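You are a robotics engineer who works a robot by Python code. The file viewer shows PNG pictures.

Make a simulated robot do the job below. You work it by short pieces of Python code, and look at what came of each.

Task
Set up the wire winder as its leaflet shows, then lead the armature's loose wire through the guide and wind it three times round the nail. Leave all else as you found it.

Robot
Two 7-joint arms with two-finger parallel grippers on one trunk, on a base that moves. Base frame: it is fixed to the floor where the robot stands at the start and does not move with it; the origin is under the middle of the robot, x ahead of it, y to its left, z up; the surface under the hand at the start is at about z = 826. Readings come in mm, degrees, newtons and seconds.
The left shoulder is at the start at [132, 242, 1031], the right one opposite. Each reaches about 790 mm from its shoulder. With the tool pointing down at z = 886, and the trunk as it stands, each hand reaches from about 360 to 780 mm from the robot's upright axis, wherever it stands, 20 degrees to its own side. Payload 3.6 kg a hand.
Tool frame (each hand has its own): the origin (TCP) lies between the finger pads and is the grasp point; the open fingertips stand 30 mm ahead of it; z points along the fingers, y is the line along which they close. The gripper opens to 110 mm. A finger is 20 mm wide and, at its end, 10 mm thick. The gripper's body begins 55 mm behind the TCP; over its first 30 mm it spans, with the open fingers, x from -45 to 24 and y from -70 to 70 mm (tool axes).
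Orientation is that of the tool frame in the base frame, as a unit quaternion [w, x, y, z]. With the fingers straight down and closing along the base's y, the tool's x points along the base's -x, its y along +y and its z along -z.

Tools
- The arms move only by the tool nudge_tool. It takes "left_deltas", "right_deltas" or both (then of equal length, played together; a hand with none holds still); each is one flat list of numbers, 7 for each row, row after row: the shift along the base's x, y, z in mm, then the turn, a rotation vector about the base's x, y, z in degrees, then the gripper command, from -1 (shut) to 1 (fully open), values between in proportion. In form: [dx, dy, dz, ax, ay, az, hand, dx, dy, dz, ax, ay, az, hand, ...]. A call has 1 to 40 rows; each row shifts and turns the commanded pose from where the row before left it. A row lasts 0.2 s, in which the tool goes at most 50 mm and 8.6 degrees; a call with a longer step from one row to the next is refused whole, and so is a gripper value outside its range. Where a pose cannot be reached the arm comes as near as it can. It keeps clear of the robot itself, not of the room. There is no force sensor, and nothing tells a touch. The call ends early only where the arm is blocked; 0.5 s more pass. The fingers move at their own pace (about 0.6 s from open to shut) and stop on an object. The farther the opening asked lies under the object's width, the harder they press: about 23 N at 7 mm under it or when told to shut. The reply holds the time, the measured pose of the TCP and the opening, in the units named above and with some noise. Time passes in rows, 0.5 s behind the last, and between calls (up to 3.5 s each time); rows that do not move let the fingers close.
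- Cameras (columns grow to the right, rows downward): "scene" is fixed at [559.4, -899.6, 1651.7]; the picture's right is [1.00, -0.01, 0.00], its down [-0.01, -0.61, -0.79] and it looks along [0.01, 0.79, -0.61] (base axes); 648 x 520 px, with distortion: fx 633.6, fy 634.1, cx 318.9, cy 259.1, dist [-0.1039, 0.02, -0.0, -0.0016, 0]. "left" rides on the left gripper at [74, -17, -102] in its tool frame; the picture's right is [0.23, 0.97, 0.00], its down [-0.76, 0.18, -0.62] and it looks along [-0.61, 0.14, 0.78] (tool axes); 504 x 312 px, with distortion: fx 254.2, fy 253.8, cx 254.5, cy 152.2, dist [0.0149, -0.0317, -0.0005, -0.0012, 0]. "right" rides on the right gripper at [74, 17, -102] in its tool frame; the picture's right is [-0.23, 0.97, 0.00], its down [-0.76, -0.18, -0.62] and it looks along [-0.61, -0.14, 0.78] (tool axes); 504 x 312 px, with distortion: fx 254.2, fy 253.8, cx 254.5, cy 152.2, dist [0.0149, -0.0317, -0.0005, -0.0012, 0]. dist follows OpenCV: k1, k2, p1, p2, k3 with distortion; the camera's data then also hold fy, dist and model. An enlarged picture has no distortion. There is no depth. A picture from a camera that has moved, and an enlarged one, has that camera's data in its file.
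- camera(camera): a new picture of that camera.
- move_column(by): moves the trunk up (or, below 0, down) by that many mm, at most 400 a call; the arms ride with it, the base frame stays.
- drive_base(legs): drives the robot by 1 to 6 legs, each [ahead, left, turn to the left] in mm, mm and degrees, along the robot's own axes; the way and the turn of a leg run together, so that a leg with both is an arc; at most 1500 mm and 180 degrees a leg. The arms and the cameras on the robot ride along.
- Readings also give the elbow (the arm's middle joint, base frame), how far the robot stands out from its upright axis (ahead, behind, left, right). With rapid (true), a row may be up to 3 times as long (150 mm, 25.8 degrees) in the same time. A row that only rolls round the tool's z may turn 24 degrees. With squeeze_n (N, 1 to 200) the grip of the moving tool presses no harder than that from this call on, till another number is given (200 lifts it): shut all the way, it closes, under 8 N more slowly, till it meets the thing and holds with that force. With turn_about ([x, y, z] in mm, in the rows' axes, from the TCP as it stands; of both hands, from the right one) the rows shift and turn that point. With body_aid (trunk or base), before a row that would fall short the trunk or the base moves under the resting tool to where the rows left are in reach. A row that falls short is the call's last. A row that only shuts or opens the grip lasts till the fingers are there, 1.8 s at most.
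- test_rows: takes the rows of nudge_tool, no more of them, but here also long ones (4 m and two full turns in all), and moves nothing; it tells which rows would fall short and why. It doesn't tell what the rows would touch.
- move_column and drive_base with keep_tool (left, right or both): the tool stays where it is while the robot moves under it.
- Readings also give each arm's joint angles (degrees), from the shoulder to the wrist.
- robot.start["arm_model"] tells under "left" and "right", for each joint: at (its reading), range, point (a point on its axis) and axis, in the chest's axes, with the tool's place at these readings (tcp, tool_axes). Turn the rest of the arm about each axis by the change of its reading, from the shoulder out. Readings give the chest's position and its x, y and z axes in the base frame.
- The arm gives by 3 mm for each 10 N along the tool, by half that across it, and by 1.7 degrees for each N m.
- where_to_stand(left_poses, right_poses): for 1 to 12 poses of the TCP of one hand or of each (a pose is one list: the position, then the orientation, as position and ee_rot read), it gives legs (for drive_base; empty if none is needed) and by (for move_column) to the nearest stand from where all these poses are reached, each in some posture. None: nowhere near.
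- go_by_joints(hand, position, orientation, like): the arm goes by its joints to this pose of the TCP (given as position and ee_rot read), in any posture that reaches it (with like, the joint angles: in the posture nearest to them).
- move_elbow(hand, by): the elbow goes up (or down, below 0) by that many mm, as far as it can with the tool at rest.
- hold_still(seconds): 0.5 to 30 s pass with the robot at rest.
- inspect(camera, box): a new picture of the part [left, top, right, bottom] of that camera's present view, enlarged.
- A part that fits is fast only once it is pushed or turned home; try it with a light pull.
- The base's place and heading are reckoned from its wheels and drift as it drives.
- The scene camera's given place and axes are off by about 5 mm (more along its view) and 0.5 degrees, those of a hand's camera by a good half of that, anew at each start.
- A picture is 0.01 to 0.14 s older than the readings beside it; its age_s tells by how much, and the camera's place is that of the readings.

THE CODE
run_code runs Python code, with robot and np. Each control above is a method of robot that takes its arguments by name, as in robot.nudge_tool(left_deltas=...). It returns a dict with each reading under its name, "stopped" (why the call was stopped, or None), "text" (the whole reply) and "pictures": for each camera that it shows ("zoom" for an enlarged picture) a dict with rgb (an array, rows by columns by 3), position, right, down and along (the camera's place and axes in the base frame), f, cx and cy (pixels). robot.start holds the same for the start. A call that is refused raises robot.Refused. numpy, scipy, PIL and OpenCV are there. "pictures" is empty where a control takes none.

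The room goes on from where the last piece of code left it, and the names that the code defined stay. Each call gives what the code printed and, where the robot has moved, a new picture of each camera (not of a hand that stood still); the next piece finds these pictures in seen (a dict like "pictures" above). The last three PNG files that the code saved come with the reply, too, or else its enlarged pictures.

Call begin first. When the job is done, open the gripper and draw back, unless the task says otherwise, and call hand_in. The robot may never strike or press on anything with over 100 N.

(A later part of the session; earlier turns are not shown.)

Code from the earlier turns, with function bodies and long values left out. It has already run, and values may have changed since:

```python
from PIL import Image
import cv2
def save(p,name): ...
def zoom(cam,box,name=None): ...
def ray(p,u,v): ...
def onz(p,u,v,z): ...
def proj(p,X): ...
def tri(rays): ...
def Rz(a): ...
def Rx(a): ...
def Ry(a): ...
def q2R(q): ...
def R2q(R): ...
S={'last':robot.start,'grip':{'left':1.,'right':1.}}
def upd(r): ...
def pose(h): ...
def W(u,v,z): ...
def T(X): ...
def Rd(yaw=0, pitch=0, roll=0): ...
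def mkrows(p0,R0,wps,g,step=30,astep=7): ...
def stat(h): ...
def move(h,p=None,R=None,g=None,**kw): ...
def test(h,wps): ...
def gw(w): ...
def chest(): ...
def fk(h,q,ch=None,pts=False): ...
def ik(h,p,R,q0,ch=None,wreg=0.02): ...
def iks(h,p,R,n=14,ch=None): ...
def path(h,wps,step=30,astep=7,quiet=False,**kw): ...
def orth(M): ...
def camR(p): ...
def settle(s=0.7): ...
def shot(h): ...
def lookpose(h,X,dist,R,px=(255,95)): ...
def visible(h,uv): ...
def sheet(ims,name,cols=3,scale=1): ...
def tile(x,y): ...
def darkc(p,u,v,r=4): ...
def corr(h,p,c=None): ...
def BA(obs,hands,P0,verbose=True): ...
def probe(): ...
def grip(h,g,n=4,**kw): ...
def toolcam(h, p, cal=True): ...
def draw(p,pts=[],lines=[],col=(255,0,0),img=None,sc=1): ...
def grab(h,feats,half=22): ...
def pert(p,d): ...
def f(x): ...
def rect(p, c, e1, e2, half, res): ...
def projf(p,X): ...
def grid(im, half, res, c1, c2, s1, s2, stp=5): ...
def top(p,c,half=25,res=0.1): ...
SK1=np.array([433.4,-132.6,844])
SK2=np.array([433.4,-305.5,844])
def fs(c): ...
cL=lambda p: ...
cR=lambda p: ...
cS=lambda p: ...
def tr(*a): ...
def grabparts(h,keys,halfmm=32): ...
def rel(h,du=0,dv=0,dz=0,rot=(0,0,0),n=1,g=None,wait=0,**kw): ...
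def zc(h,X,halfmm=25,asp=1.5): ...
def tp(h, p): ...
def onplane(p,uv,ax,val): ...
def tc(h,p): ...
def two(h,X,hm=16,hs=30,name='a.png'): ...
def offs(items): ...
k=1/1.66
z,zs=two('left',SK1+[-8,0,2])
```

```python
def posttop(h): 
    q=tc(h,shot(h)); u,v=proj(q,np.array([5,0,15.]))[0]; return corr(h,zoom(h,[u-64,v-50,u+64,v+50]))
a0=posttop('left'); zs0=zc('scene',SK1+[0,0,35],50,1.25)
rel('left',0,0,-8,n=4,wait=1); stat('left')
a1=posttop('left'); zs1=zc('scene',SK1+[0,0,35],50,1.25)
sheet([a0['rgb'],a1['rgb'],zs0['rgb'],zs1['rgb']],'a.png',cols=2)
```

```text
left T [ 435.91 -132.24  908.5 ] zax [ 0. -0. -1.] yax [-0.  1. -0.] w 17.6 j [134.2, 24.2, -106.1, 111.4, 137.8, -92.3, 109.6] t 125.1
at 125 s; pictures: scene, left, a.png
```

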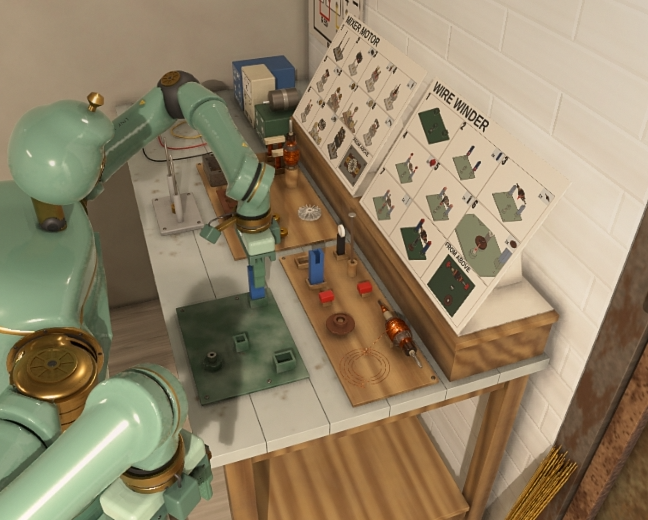

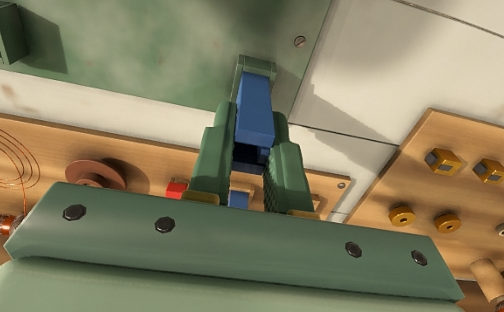

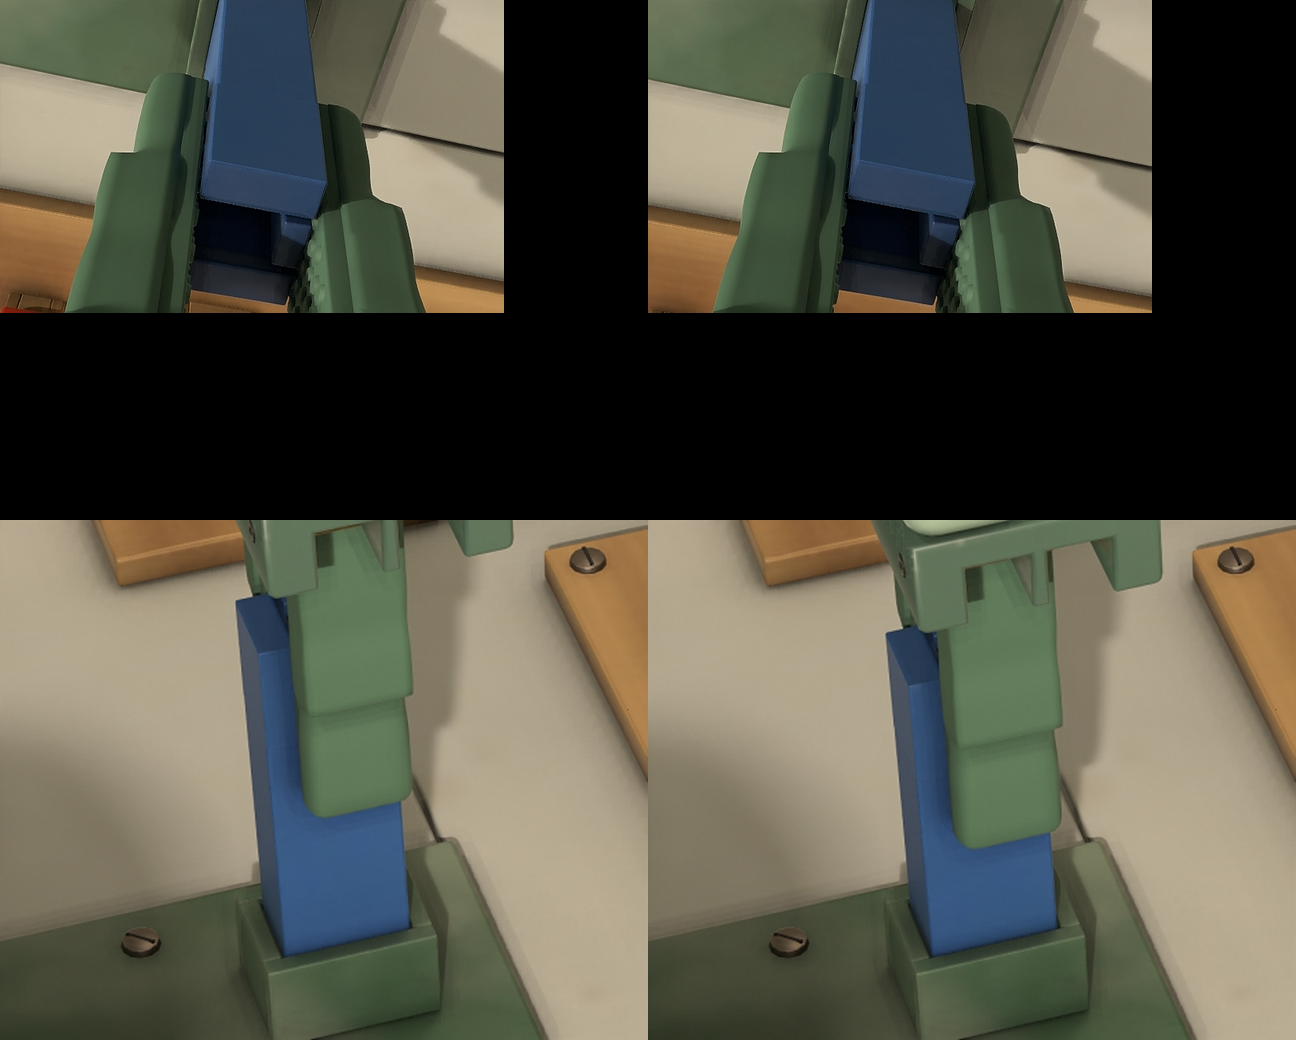

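```python
ims=[a1['rgb']]; ss=[zs1['rgb']]
for dz in [-5,-3,-3,-3]:
    rel('left',0,0,dz,n=2,wait=1); stat('left'); ims.append(posttop('left')['rgb']); ss.append(zc('scene',SK1+[0,0,35],50,1.25)['rgb'])
sheet(ims,'a.png',cols=3); sheet([s_[:,200:450] for s_ in ss],'b.png',cols=5)
```

```text
left T [ 435.8  -130.41  905.3 ] zax [ 0.01 -0.   -1.  ] yax [-0.  1. -0.] w 17.6 j [133.6, 24.2, -106.4, 111.8, 136.8, -91.8, 109.8] t 125.8
left T [ 436.36 -132.18  901.  ] zax [ 0.01  0.   -1.  ] yax [-0.  1.  0.] w 17.6 j [133.5, 24.1, -106.5, 111.9, 136.4, -91.6, 110.0] t 126.5
left T [ 436.39 -132.08  900.9 ] zax [ 0.01 -0.   -1.  ] yax [-0.  1. -0.] w 17.6 j [133.4, 24.2, -106.5, 111.8, 136.4, -91.5, 109.8] t 127.2
left T [ 436.42 -132.31  900.7 ] zax [ 0.01 -0.   -1.  ] yax [-0.  1. -0.] w 17.6 j [133.3, 24.1, -106.5, 111.7, 136.3, -91.5, 109.8] t 127.9
at 128 s; pictures: scene, left, a.png, b.png
```

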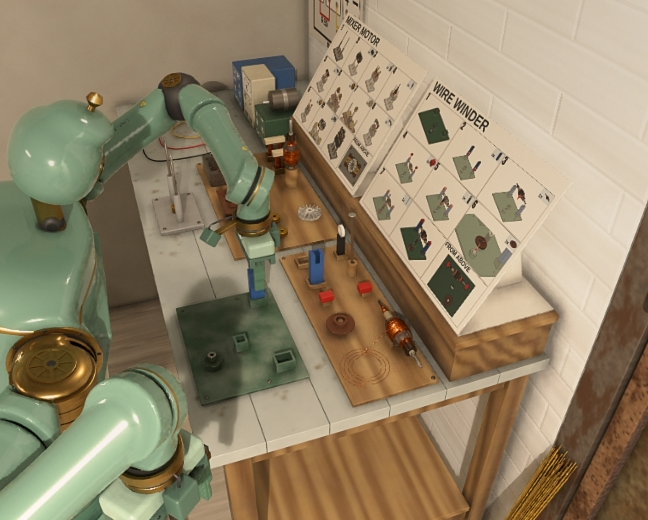

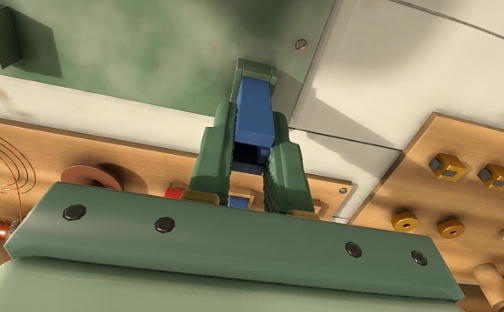

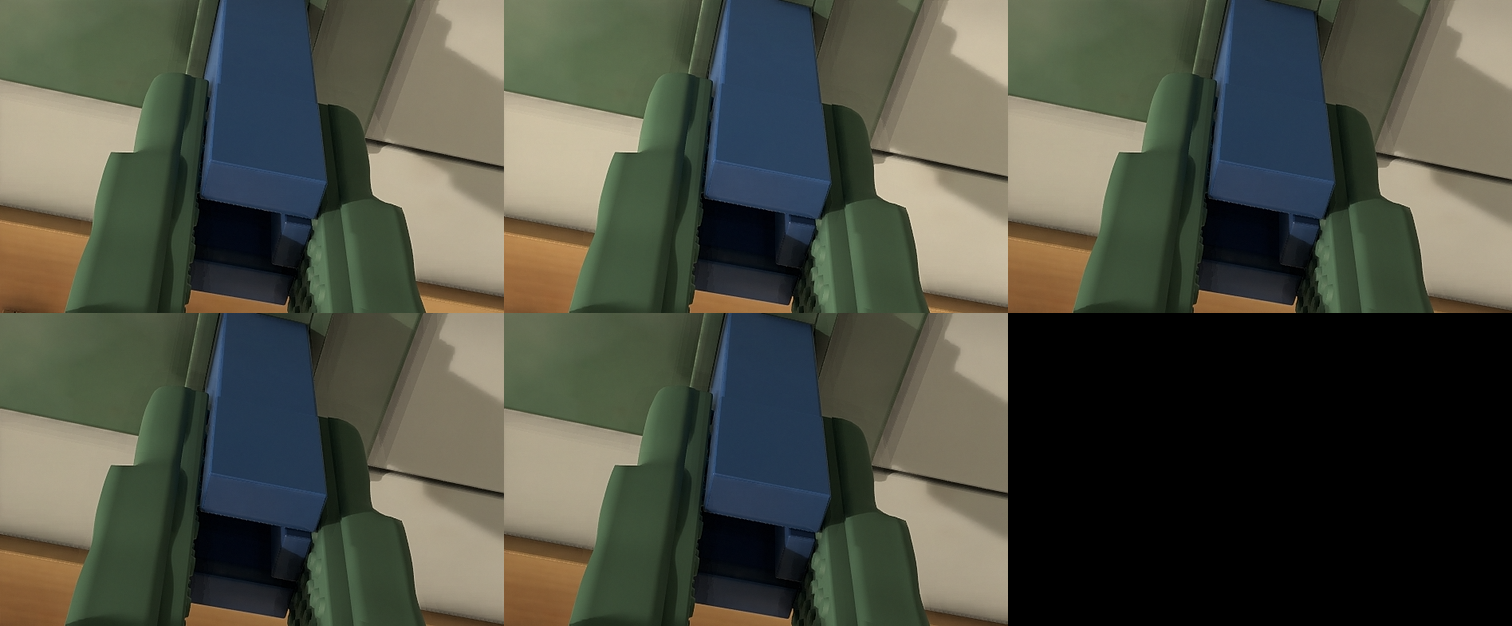

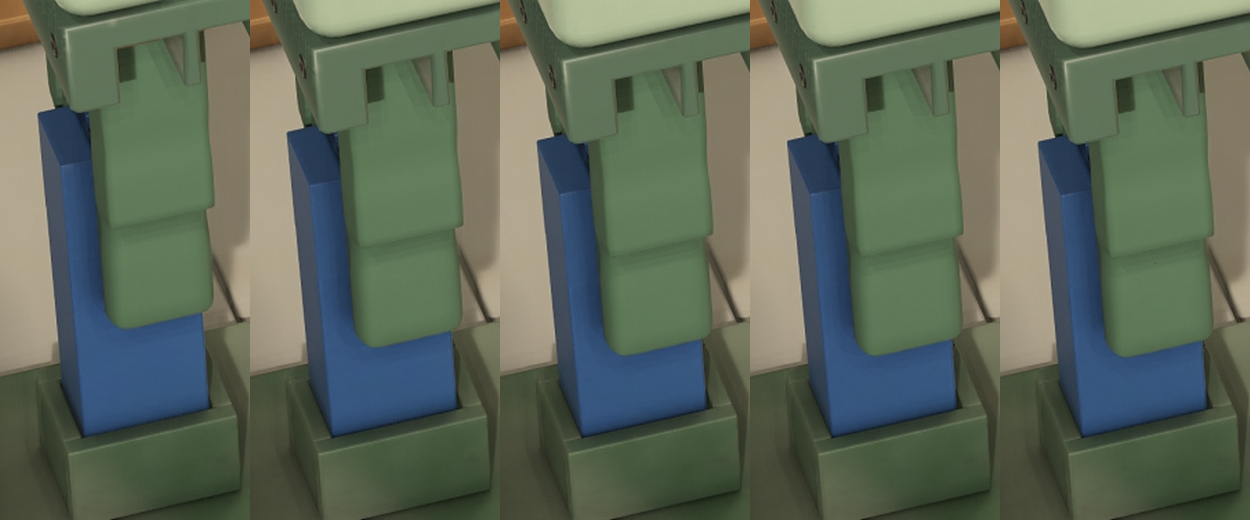

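```python
ss=[ss[-1]]
for dz in [3,3,2]:
    rel('left',0,0,dz,n=2,wait=1); stat('left'); ss.append(zc('scene',SK1+[0,0,35],50,1.25)['rgb'])
sheet([s_[:,200:450] for s_ in ss],'b.png',cols=5)
```

```text
left T [ 436.48 -132.43  900.8 ] zax [ 0.01 -0.   -1.  ] yax [-0.  1. -0.] w 17.6 j [133.4, 24.1, -106.5, 111.8, 136.4, -91.5, 109.8] t 128.6
left T [ 436.51 -132.34  900.9 ] zax [ 0.01 -0.   -1.  ] yax [-0.01  1.   -0.  ] w 17.6 j [133.5, 24.2, -106.5, 111.9, 136.4, -91.5, 109.9] t 129.3
left T [ 436.45 -132.21  901.2 ] zax [ 0.01 -0.   -1.  ] yax [-0.01  1.   -0.  ] w 17.6 j [133.5, 24.2, -106.5, 112.0, 136.4, -91.5, 109.9] t 130.0
at 130 s; pictures: scene, b.png
```

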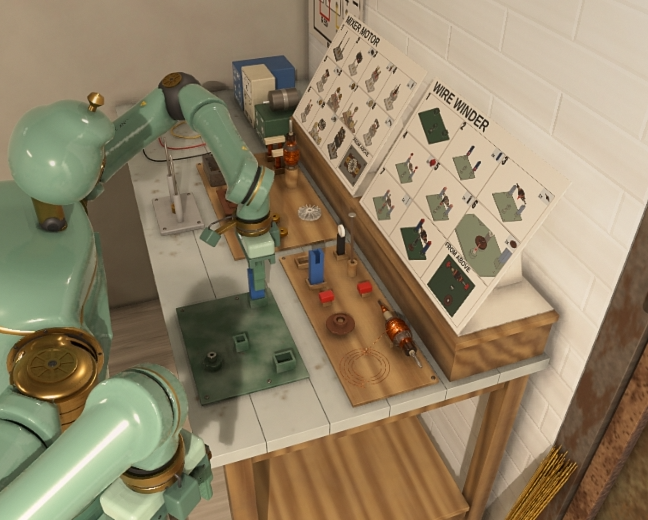

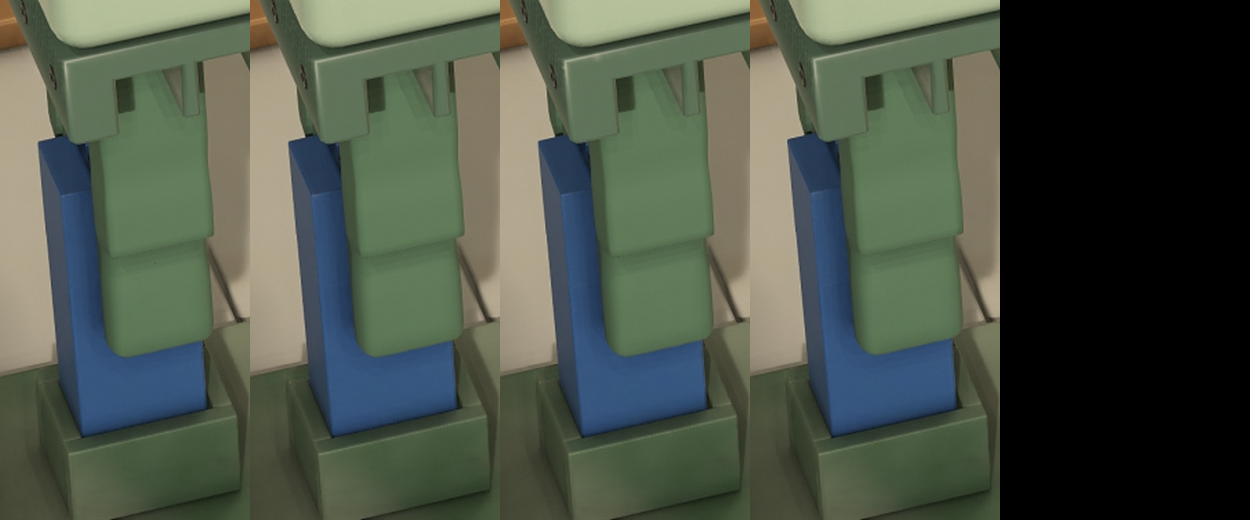

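```python
rel('left',0,0,2,n=2,wait=1); stat('left'); ss.append(zc('scene',SK1+[0,0,35],50,1.25)['rgb'])
sheet([s_[:,200:450] for s_ in ss],'b.png',cols=5)
```

```text
left T [ 436.04 -131.86  905.5 ] zax [ 0.01 -0.   -1.  ] yax [-0.  1. -0.] w 17.6 j [133.9, 24.2, -106.4, 111.8, 137.0, -91.8, 109.8] t 130.7
at 131 s; pictures: scene, left, b.png
```

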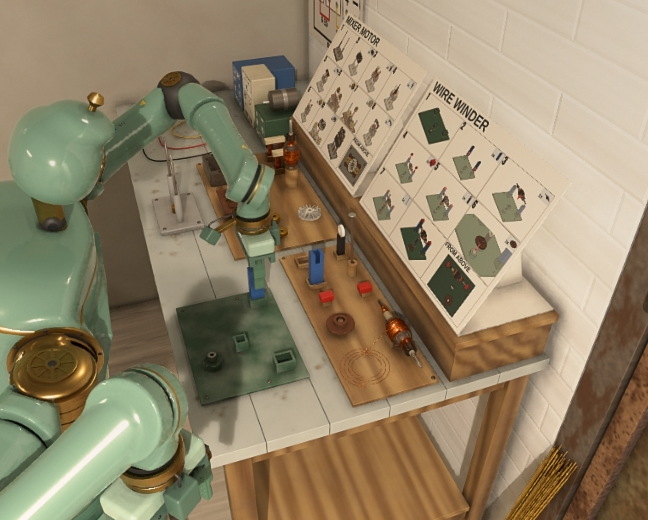

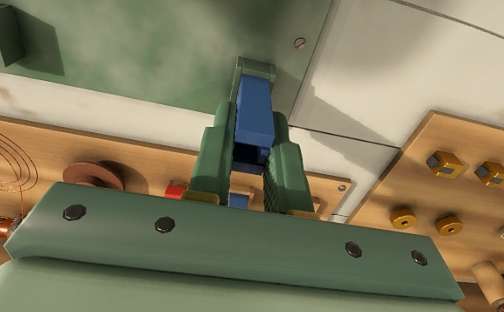

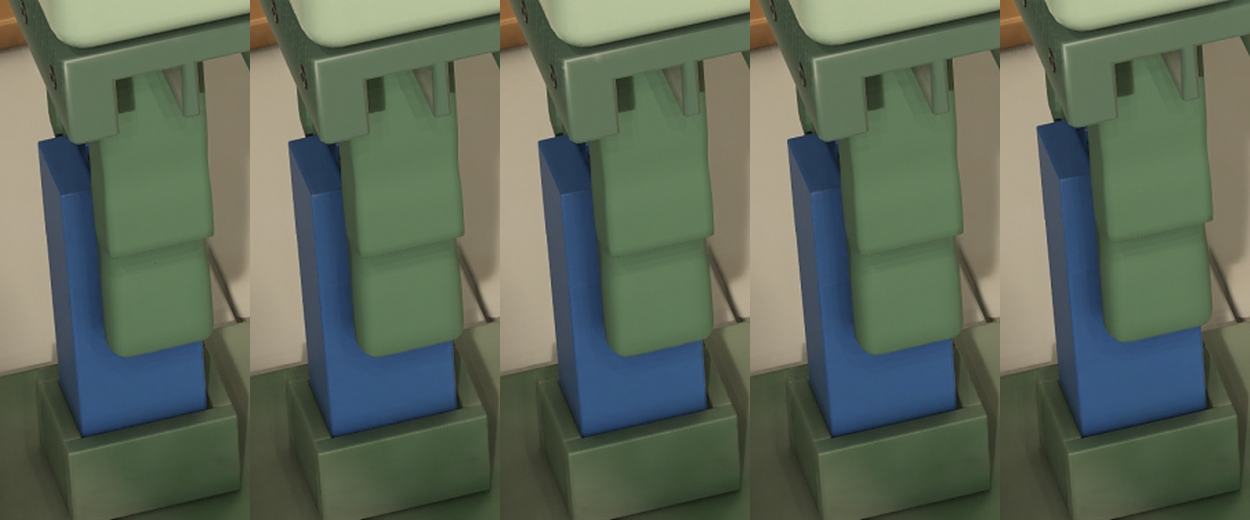

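```python
def shift(a,b,box,m=60):
    a=cv2.cvtColor(np.asarray(a).astype(np.uint8),cv2.COLOR_RGB2GRAY); b=cv2.cvtColor(np.asarray(b).astype(np.uint8),cv2.COLOR_RGB2GRAY)
    x0,y0,x1,y1=box; X0,Y0=max(0,x0-m),max(0,y0-m)
    r=cv2.matchTemplate(b[Y0:y1+m,X0:x1+m],a[y0:y1,x0:x1],cv2.TM_CCOEFF_NORMED); _,mx,_,(x,y)=cv2.minMaxLoc(r)
    def sub(l,c,rr): return 0.5*(l-rr)/(l-2*c+rr)
    dx=sub(*r[y,x-1:x+2]) if 0<x<r.shape[1]-1 else 0; dy=sub(*r[y-1:y+2,x]) if 0<y<r.shape[0]-1 else 0
    return np.array([x+dx+X0-x0,y+dy+Y0-y0])
ref=ss[0]
def track():
    z=zc('scene',SK1+[0,0,35],50,1.25); s=(proj(z,W(*(SK1+[0,0,59])))-proj(z,W(*(SK1+[0,0,60]))))[0,1]
    return -shift(ref,z['rgb'],(230,135,275,205))[1]/s,-shift(ref,z['rgb'],(295,230,420,365))[1]/s
cmd=905.2; print(cmd,np.round(track(),2))
for dz in [-1]*5+[-2]*4:
    rel('left',0,0,dz,wait=1); cmd+=dz; print(round(cmd,1),np.round(track(),2),pose('left')[0][2])
```

```text
905.2 [3.82 3.45]
904.2 [3.02 2.67] 904.9
903.2 [1.28 1.  ] 903.3
902.2 [0.69 0.53] 902.8
901.2 [0.51 0.29] 902.0
900.2 [0.42 0.33] 901.9
898.2 [0.35 0.15] 901.8
896.2 [0.22 0.16] 901.8
894.2 [ 0.15 -0.35] 901.6
892.2 [ 0.18 -1.72] 900.1
at 135 s; pictures: scene, left, 384_zoom.png, 387_zoom.png, 390_zoom.png
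```

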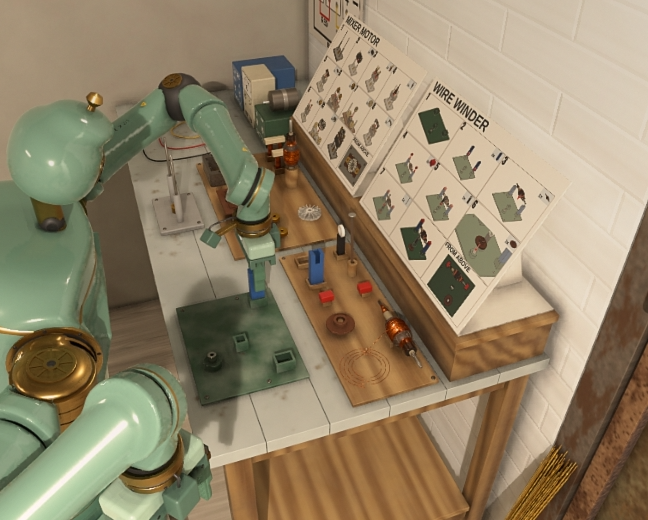

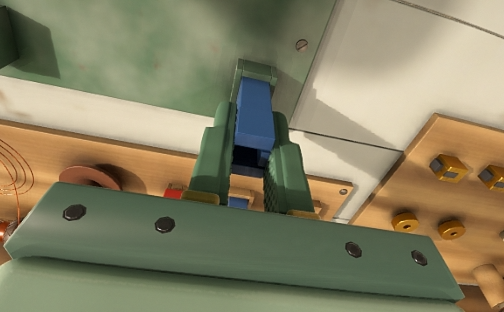

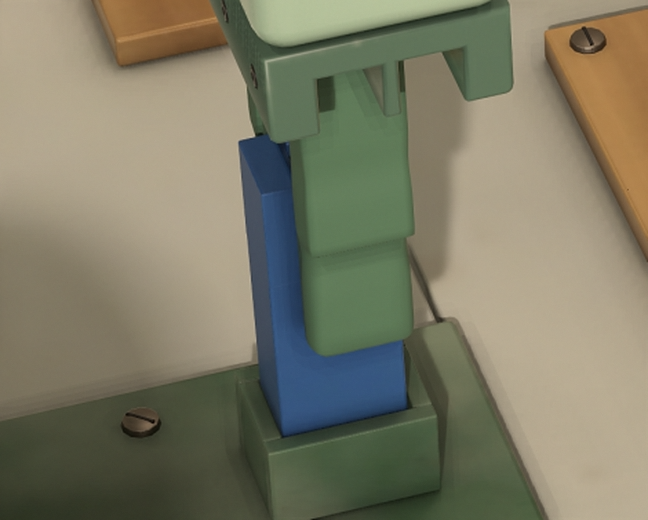

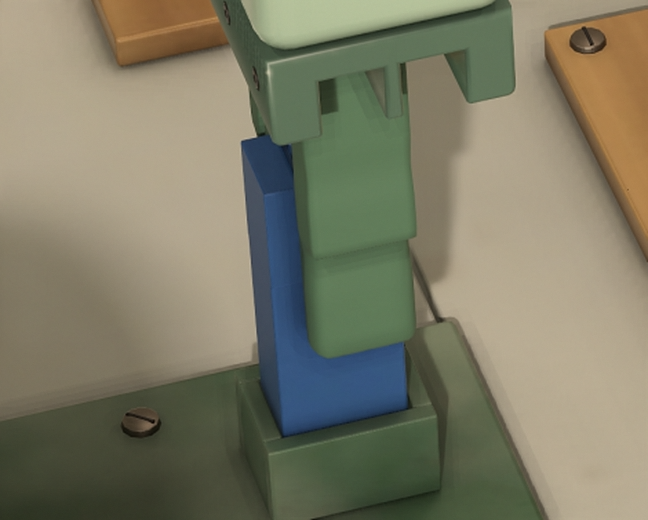

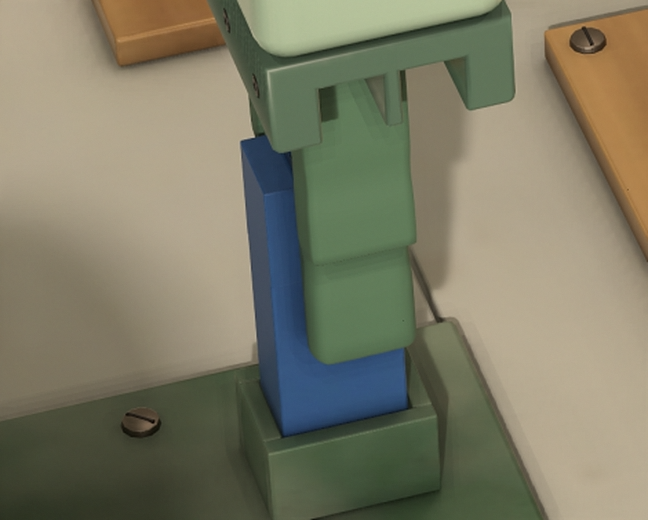

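```python
for dz in [4,3,1,1,1,1]:
    rel('left',0,0,dz,wait=1); cmd+=dz; t=track(); print(round(cmd,1),np.round(t,2),pose('left')[0][2])
    if t[0]>1.2: break
Image.new('RGB',(8,8)).save('a.png')
```

```text
896.2 [ 0.29 -1.8 ] 900.1
899.2 [ 0.39 -1.67] 900.1
900.2 [ 0.94 -1.36] 900.5
901.2 [ 1.44 -0.8 ] 899.7
at 137 s; pictures: scene, a.png
```

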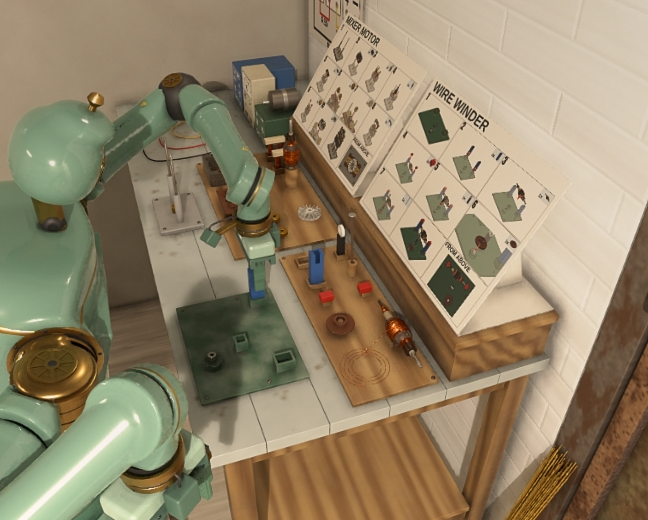

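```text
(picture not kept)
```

```python
rel('left',0,0,-6,n=2,wait=1); print(track()); rel('left',0,0,3.5,wait=1); grip('left',gw(40),n=2); print(track())
rel('left',0,0,50,n=3,wait=2); stat('left'); print(track())
z=zc('left',(433,-132,900),22); zs=zc('scene',SK1+[0,0,35],50,1.25)
sheet([z['rgb'],top(z,(433.4,-132.6,904),20,0.125),top(zs,(433.4,-132.6,904),20,0.125),zs['rgb']],'a.png',cols=4)
```

```text
(np.float64(0.35110604489685143), np.float64(-1.6564243874880282))
(np.float64(0.18109524957648698), np.float64(-11.806460284359268))
left T [ 436.36 -130.6   949.7 ] zax [ 0.   -0.01 -1.  ] yax [-0.    1.   -0.01] w 39.7 j [135.8, 24.6, -103.5, 109.1, 143.3, -96.8, 109.5] t 140.7
(np.float64(0.16472762145622144), np.float64(-14.870640616770643))
at 141 s; pictures: scene, left
```

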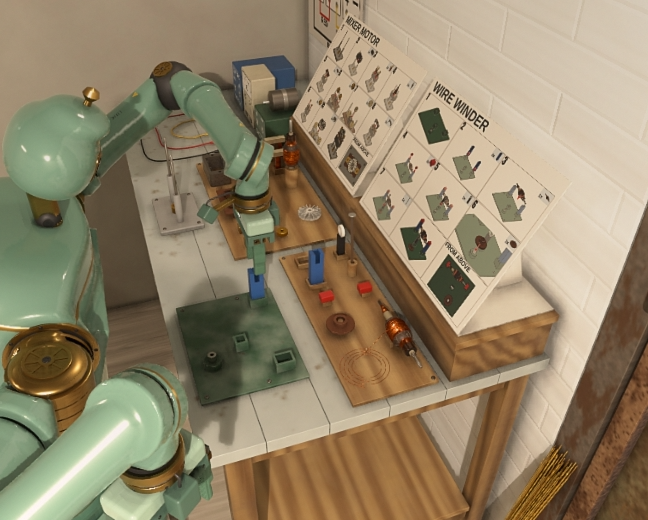

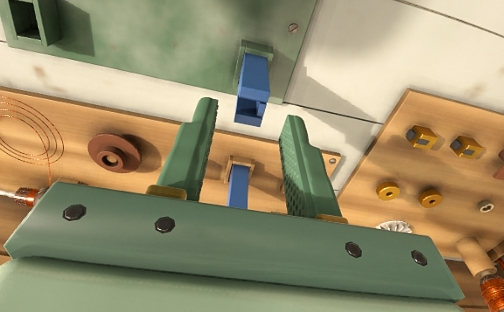

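```python
sheet([z['rgb'],top(z,(433.4,-132.6,904),20,0.125),top(zs,(433.4,-132.6,904),20,0.125),zs['rgb']],'p1.png',cols=2)
```

```text
at 141 s; pictures: p1.png
```

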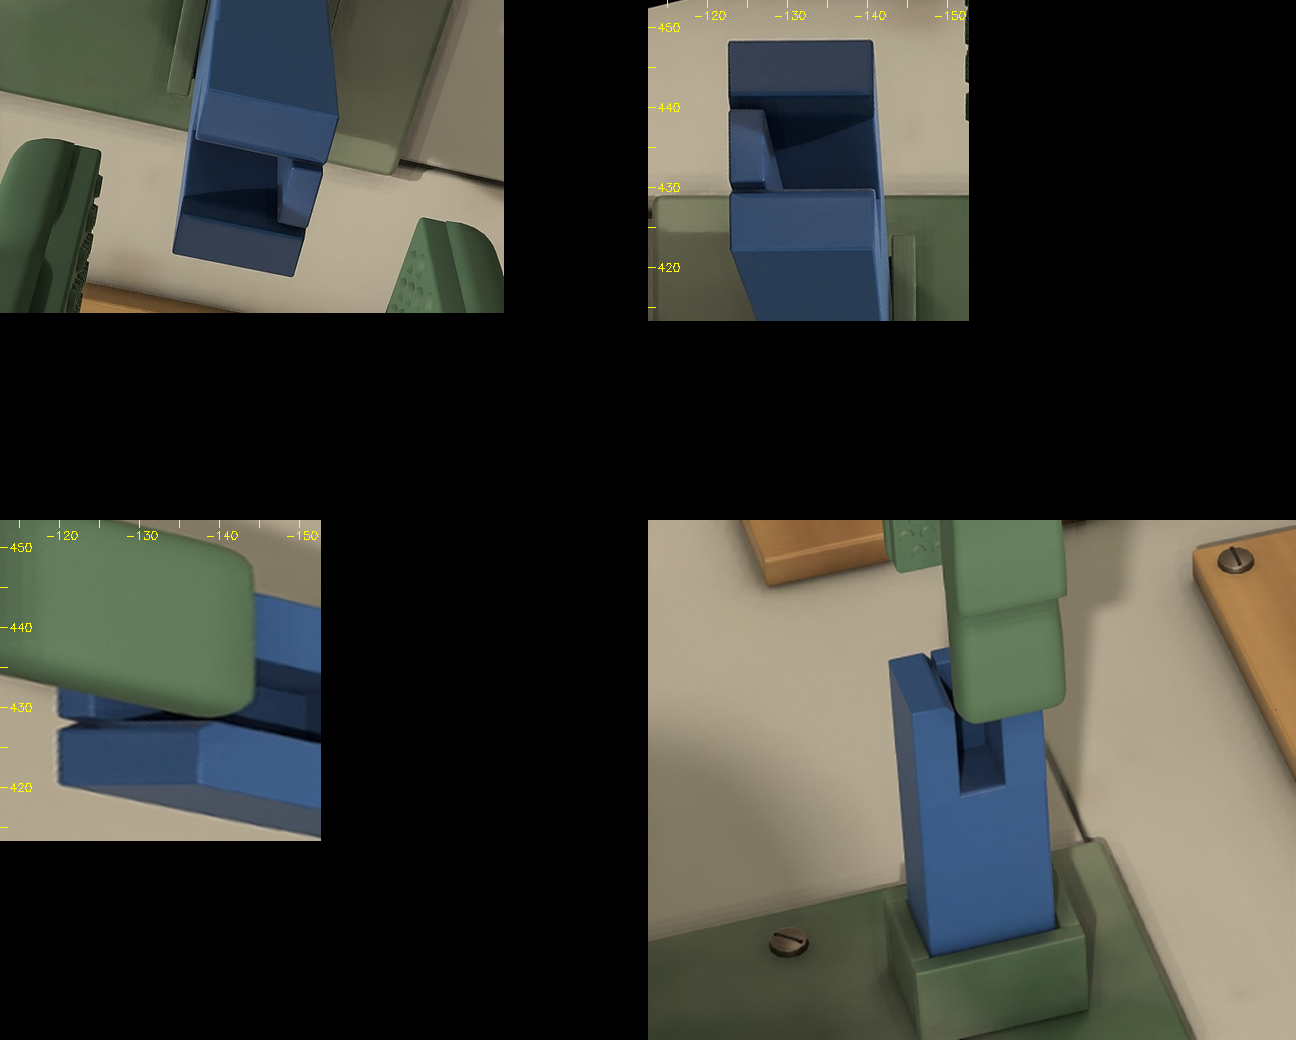

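```python
NI=[0]
def show(ims,cols=3,scale=1):
    NI[0]+=1; ims=[i['rgb'] if isinstance(i,dict) else i for i in ims]; cols=min(cols,len(ims))
    Wd=max(i.shape[1] for i in ims)*cols*scale
    if Wd>1900: scale*=1900/Wd
    sheet(ims,'v%03d.png'%NI[0],cols,scale)
def virt(h,p,t,R):
    # picture dict as if the tool stood exactly at t,R
    q=tc(h,p); q['position']=t+R@q['position']
    for k_ in('right','down','along'): q[k_]=R@q[k_]
    return q
path('left',[(W(470,-125,975),Rd(0),gw(44)),(W(558.4,-119.3,975),Rd(0)),(W(558.4,-119.3,945),Rd(0))]); settle(0.5)
z1=zc('left',(558.4,-119.3,907),22); print(T(tp('left',z1)[0]))
rel('left',0,0,-40,n=4,wait=2); stat('left')
z2=zc('left',(558.4,-119.3,905),22); print(T(tp('left',z2)[0]))
show([top(z1,(558.4,-119.3,907),20,0.125),top(z2,(558.4,-119.3,907),20,0.125),z2])
```

```text
left T [ 557.97 -120.03  945.1 ] zax [ 0.  0. -1.] yax [0. 1. 0.] w 43.7 j [130.5, 17.9, -103.9, 79.5, 145.3, -106.0, 92.1] t 142.5
[ 557.44 -120.3   944.34]
left T [ 558.98 -121.43  903.9 ] zax [ 0.  0. -1.] yax [0.01 1.   0.  ] w 43.7 j [126.3, 18.6, -104.5, 81.8, 139.3, -101.5, 91.6] t 144.3
[ 556.66 -120.97  904.31]
at 144 s; pictures: scene, left, v001.png
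```

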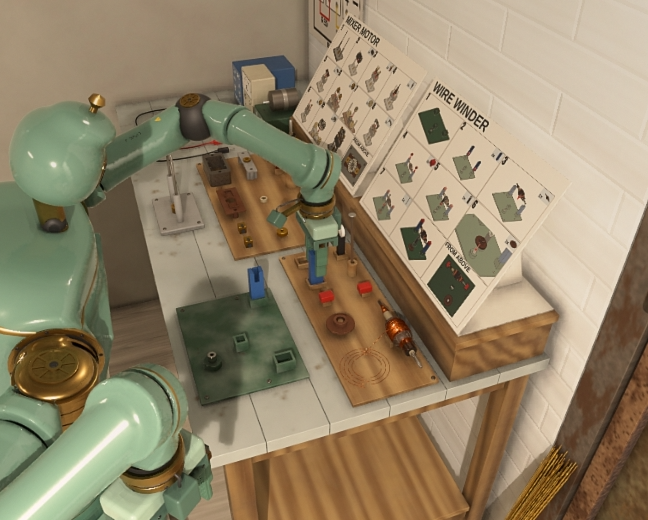

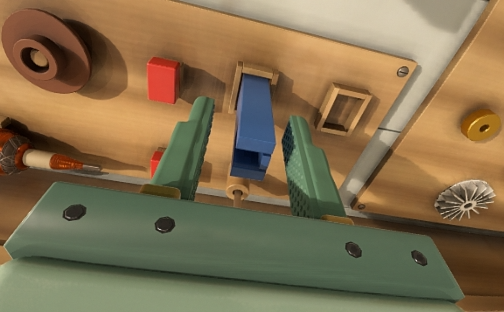

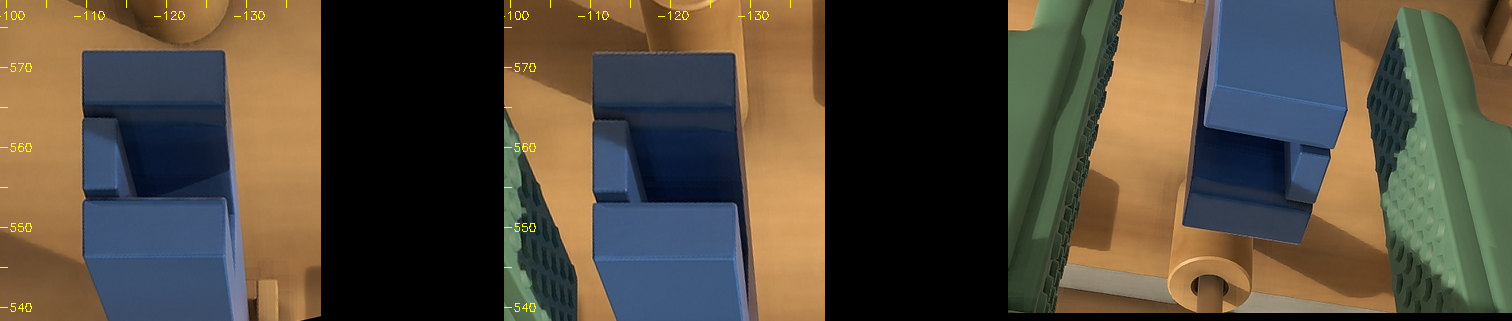

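```python
rel('left',0.5,1.7,0); print(grip('left',-1,n=3))
rel('left',0,0,12,n=3); rel('left',0,0,50,n=3)
path('left',[(W(500,-220,975),Rd(0)),(W(445,-280,975),Rd(-90)),(W(433.4,-305.5,975),Rd(-180)),(W(433.4,-305.5,940),Rd(-180))]); settle(0.5); stat('left')
def two(h,X,hm=16,hs=30,Xs=None):
    z=zc(h,X,hm); zs=zc('scene',X if Xs is None else Xs,hs,1.25)
    show([cv2.resize(z['rgb'],None,fx=1.66,fy=1.66,interpolation=cv2.INTER_CUBIC),zs['rgb']],2); return z,zs
z,zs=two('left',SK2+[8,0,8],Xs=SK2+[0,0,5])
```

```text
17.8
MISS [ 1.43  0.7  -1.6 ] | ["left joints allow a turn about the tool's z of: [150.0, -250.0]", 'trunk travel left (down, up): [-150.0, 613.0]']
left T [ 434.83 -304.8   938.4 ] zax [-0.  0. -1.] yax [ 0.01 -1.   -0.  ] w 17.8 j [111.2, -7.7, -74.5, 80.8, 139.9, -133.3, -41.1] t 154.6
left T [ 434.61 -304.83  938.9 ] zax [-0.  0. -1.] yax [ 0.01 -1.   -0.  ] w 17.8 j [111.2, -7.7, -74.5, 80.8, 139.9, -133.3, -41.1] t 155.1
at 155 s; pictures: scene, left, v002.png
```

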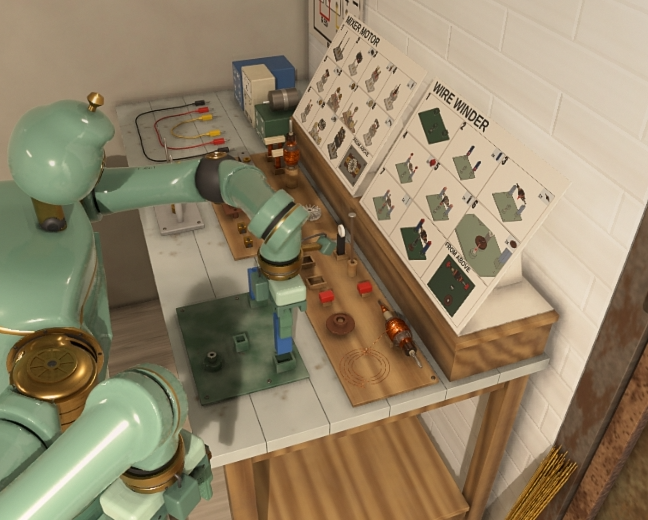

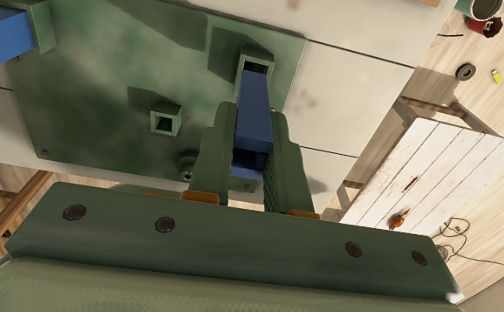

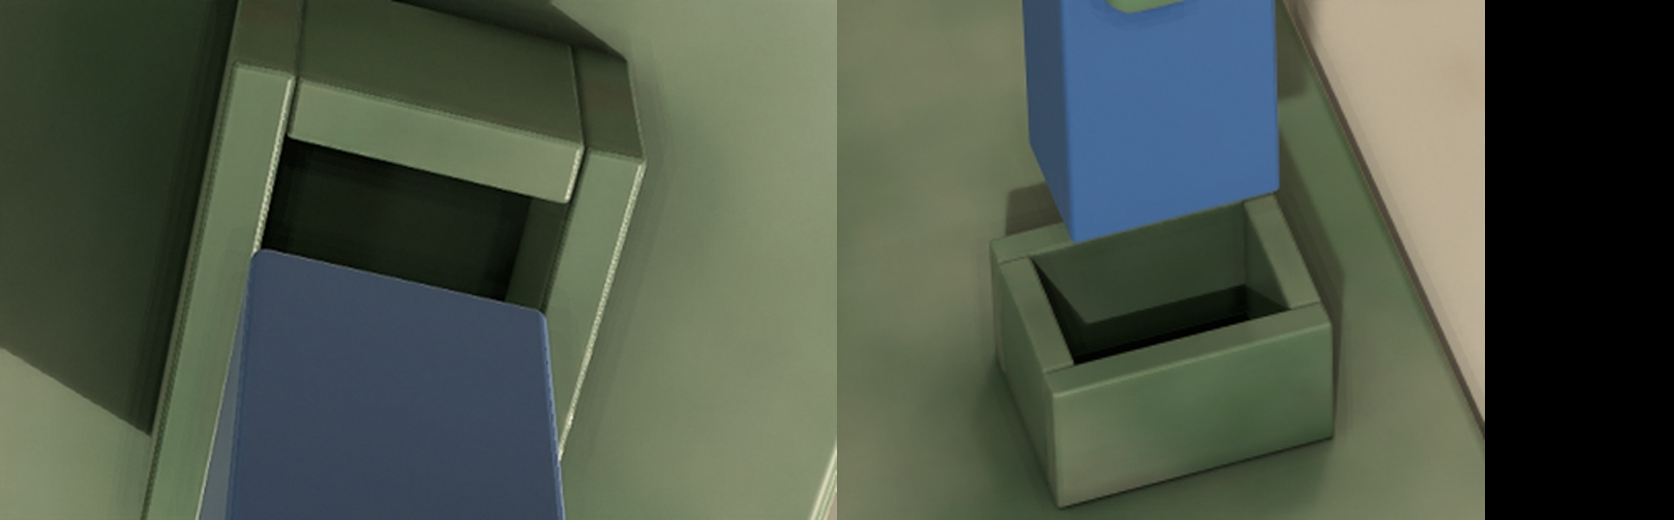

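```python
o,e=offs([(z,SK2+[13.3,-9.3,0],np.array([570,205])*k,np.array([547,313])*k),(zs,SK2+[13.3,-9.3,0],(454,310),(443,189))]); print(o,e)
print(S['last']['left_elbow'])
d=np.array([-0.6,0.45,3.5])-o; rel('left',*d,n=3,wait=2); settle(0.5); stat('left')
z,zs=two('left',SK2+[8,0,2],Xs=SK2+[0,0,2])
```

```text
[-0.54  2.17 18.88] [ 0.13 -0.14 -0.21 -0.06]
[392.5, 104.9, 1053.9]
left T [ 435.8  -306.61  925.2 ] zax [-0.  0. -1.] yax [ 0.01 -1.   -0.  ] w 17.8 j [109.0, -7.9, -75.0, 81.2, 137.3, -132.5, -41.6] t 156.6
at 157 s; pictures: scene, left, v003.png
```

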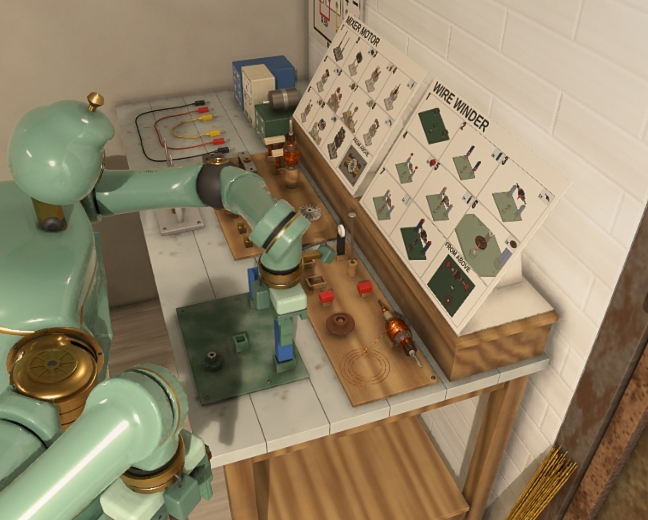

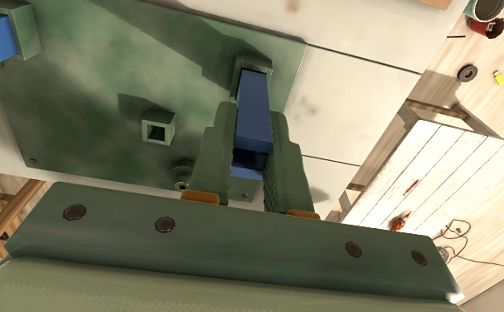

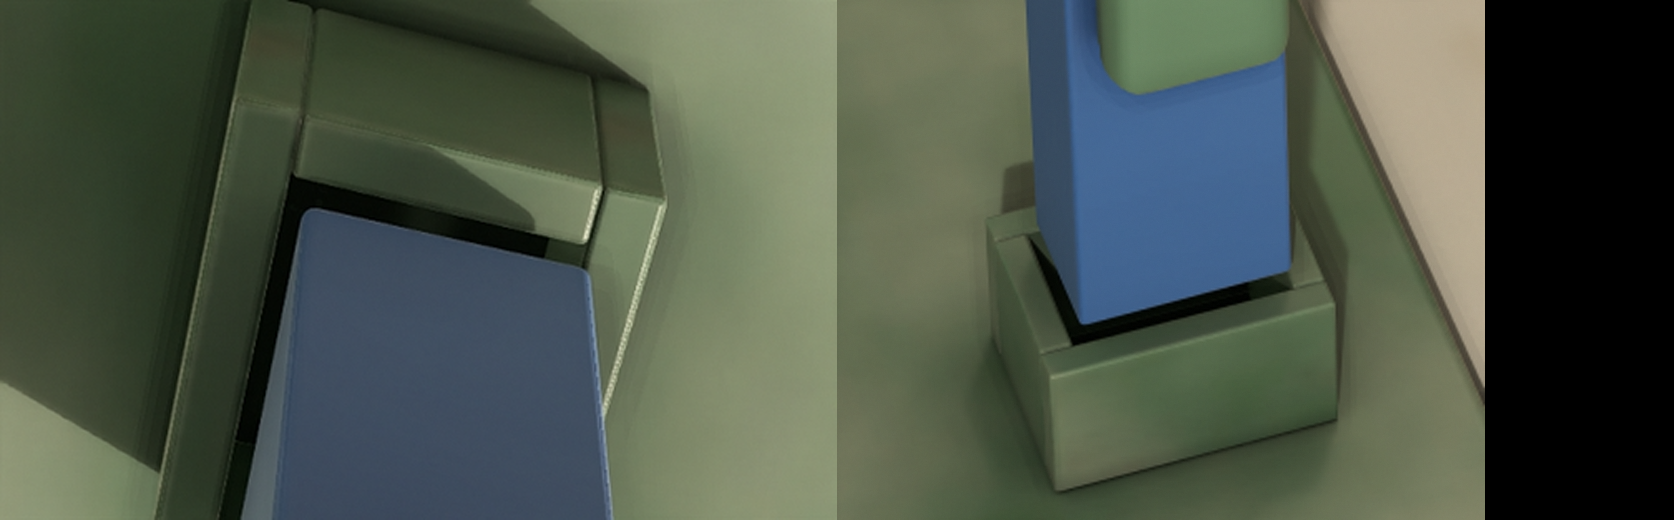

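```python
o,e=offs([(z,SK2+[13.3,-9.3,0],np.array([586,246])*k,np.array([590,270])*k),(zs,SK2+[13.3,-9.3,0],(457,290),(454,270))]); print(o,e)
o2,e=offs([(z,SK2+[13.3,0,0],np.array([439.5,210.5])*k,np.array([447.5,238])*k),(zs,SK2+[0,-9.3,0],(346.5,318),(349.5,298))]); print(o2,e)
d=(np.array([-0.6,0.45])-o[:2]+np.array([-0.3,0.2])-o2[:2])/2; print(d)
rel('left',d[0],d[1],0,wait=1); rel('left',0,0,-8,n=4,wait=1); stat('left')
z,zs=two('left',SK2+[8,0,2],Xs=SK2+[0,0,2])
```

```text
[-0.22 -0.1   3.49] [-0.06  0.06  0.09  0.03]
[ 0.07 -0.61  4.05] [ 0.12 -0.12 -0.18 -0.06]
[-0.38  0.68]
left T [ 433.87 -306.7   915.2 ] zax [-0.  0. -1.] yax [ 0.01 -1.   -0.  ] w 17.8 j [107.9, -7.6, -75.3, 81.9, 136.0, -132.0, -41.8] t 158.4
at 158 s; pictures: scene, left, v004.png
```

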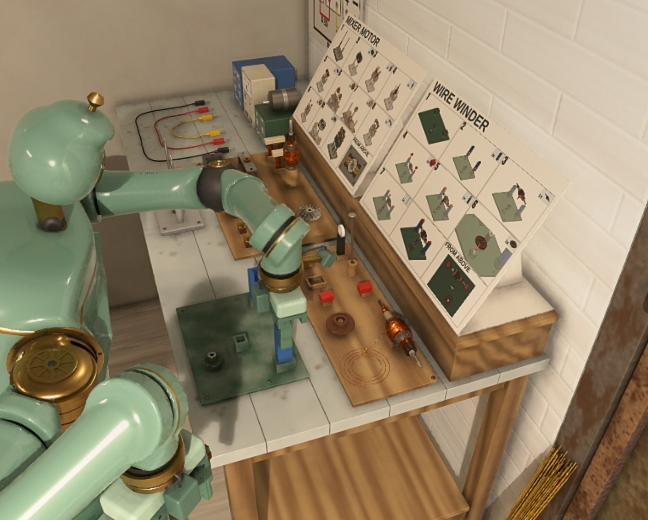

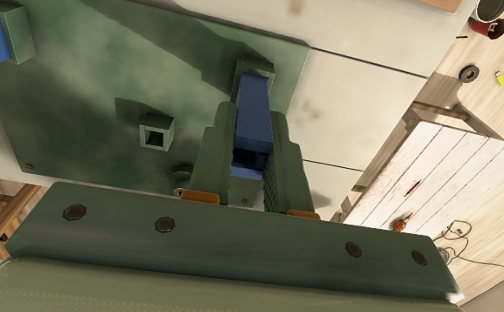

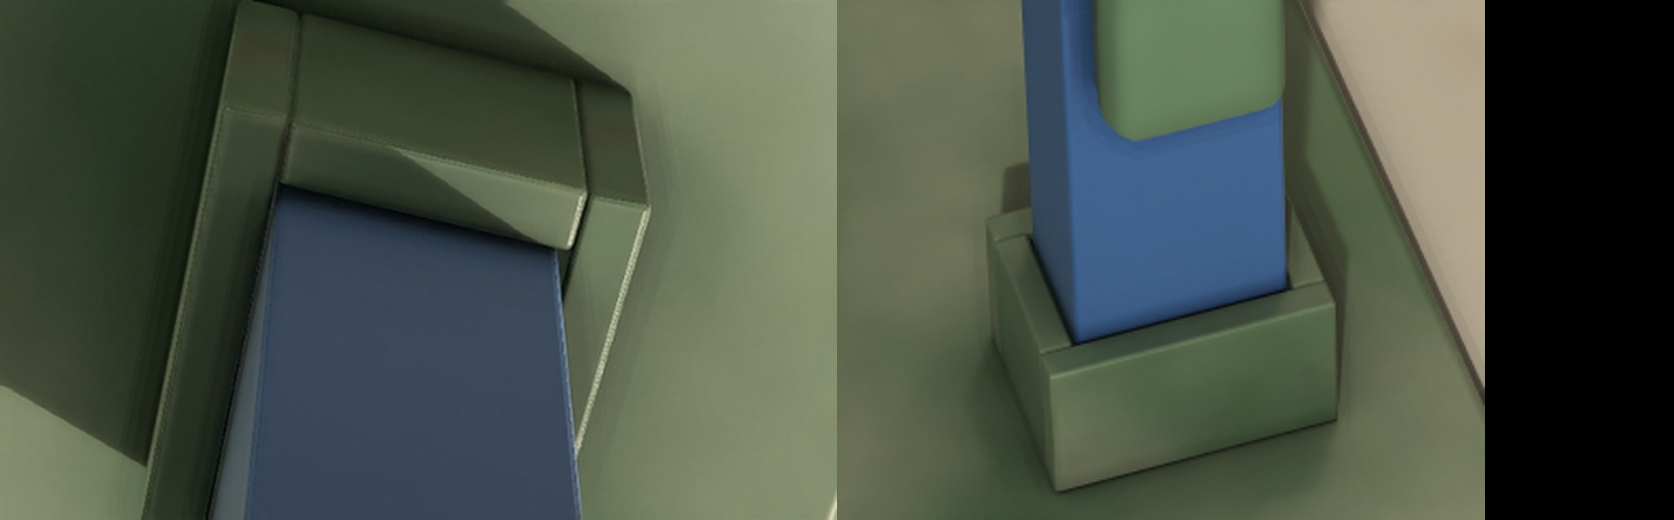

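```python
rel('left',0,0,-12,n=4,wait=1); stat('left')
for dz in [-4,-4]: rel('left',0,0,dz,n=2,wait=1); stat('left')
rel('left',0,0,4.5,wait=1); stat('left'); grip('left',gw(44),n=2)
rel('left',0,0,60,n=3,wait=2); stat('left')
z=zc('left',(433,-305,900),22); zs=zc('scene',SK2+[0,0,35],50,1.25)
show([z,top(z,(433.4,-305.5,907),20,0.125),top(zs,(433.4,-305.5,907),20,0.125),zs],2)
```

```text
left T [ 434.39 -305.18  904.6 ] zax [-0.  0. -1.] yax [ 0.01 -1.   -0.  ] w 17.8 j [106.2, -7.5, -75.7, 82.5, 134.0, -131.3, -42.1] t 159.9
left T [ 434.7  -304.87  901.2 ] zax [-0.  0. -1.] yax [ 0.01 -1.   -0.  ] w 17.8 j [105.7, -7.5, -75.7, 82.6, 133.4, -131.2, -42.3] t 160.5
left T [ 434.51 -304.8   901.1 ] zax [ 0. -0. -1.] yax [ 0.01 -1.    0.  ] w 17.8 j [105.7, -7.4, -75.8, 82.7, 133.2, -131.1, -42.3] t 161.3
left T [ 434.71 -304.55  901.2 ] zax [-0. -0. -1.] yax [ 0.01 -1.    0.  ] w 17.8 j [105.8, -7.2, -75.7, 83.0, 133.4, -130.9, -42.3] t 161.9
left T [ 434.04 -305.91  961.  ] zax [-0. -0. -1.] yax [ 0.01 -1.    0.  ] w 43.5 j [115.0, -7.9, -74.7, 79.2, 143.1, -132.8, -41.8] t 163.8
at 164 s; pictures: scene, left, v005.png
```

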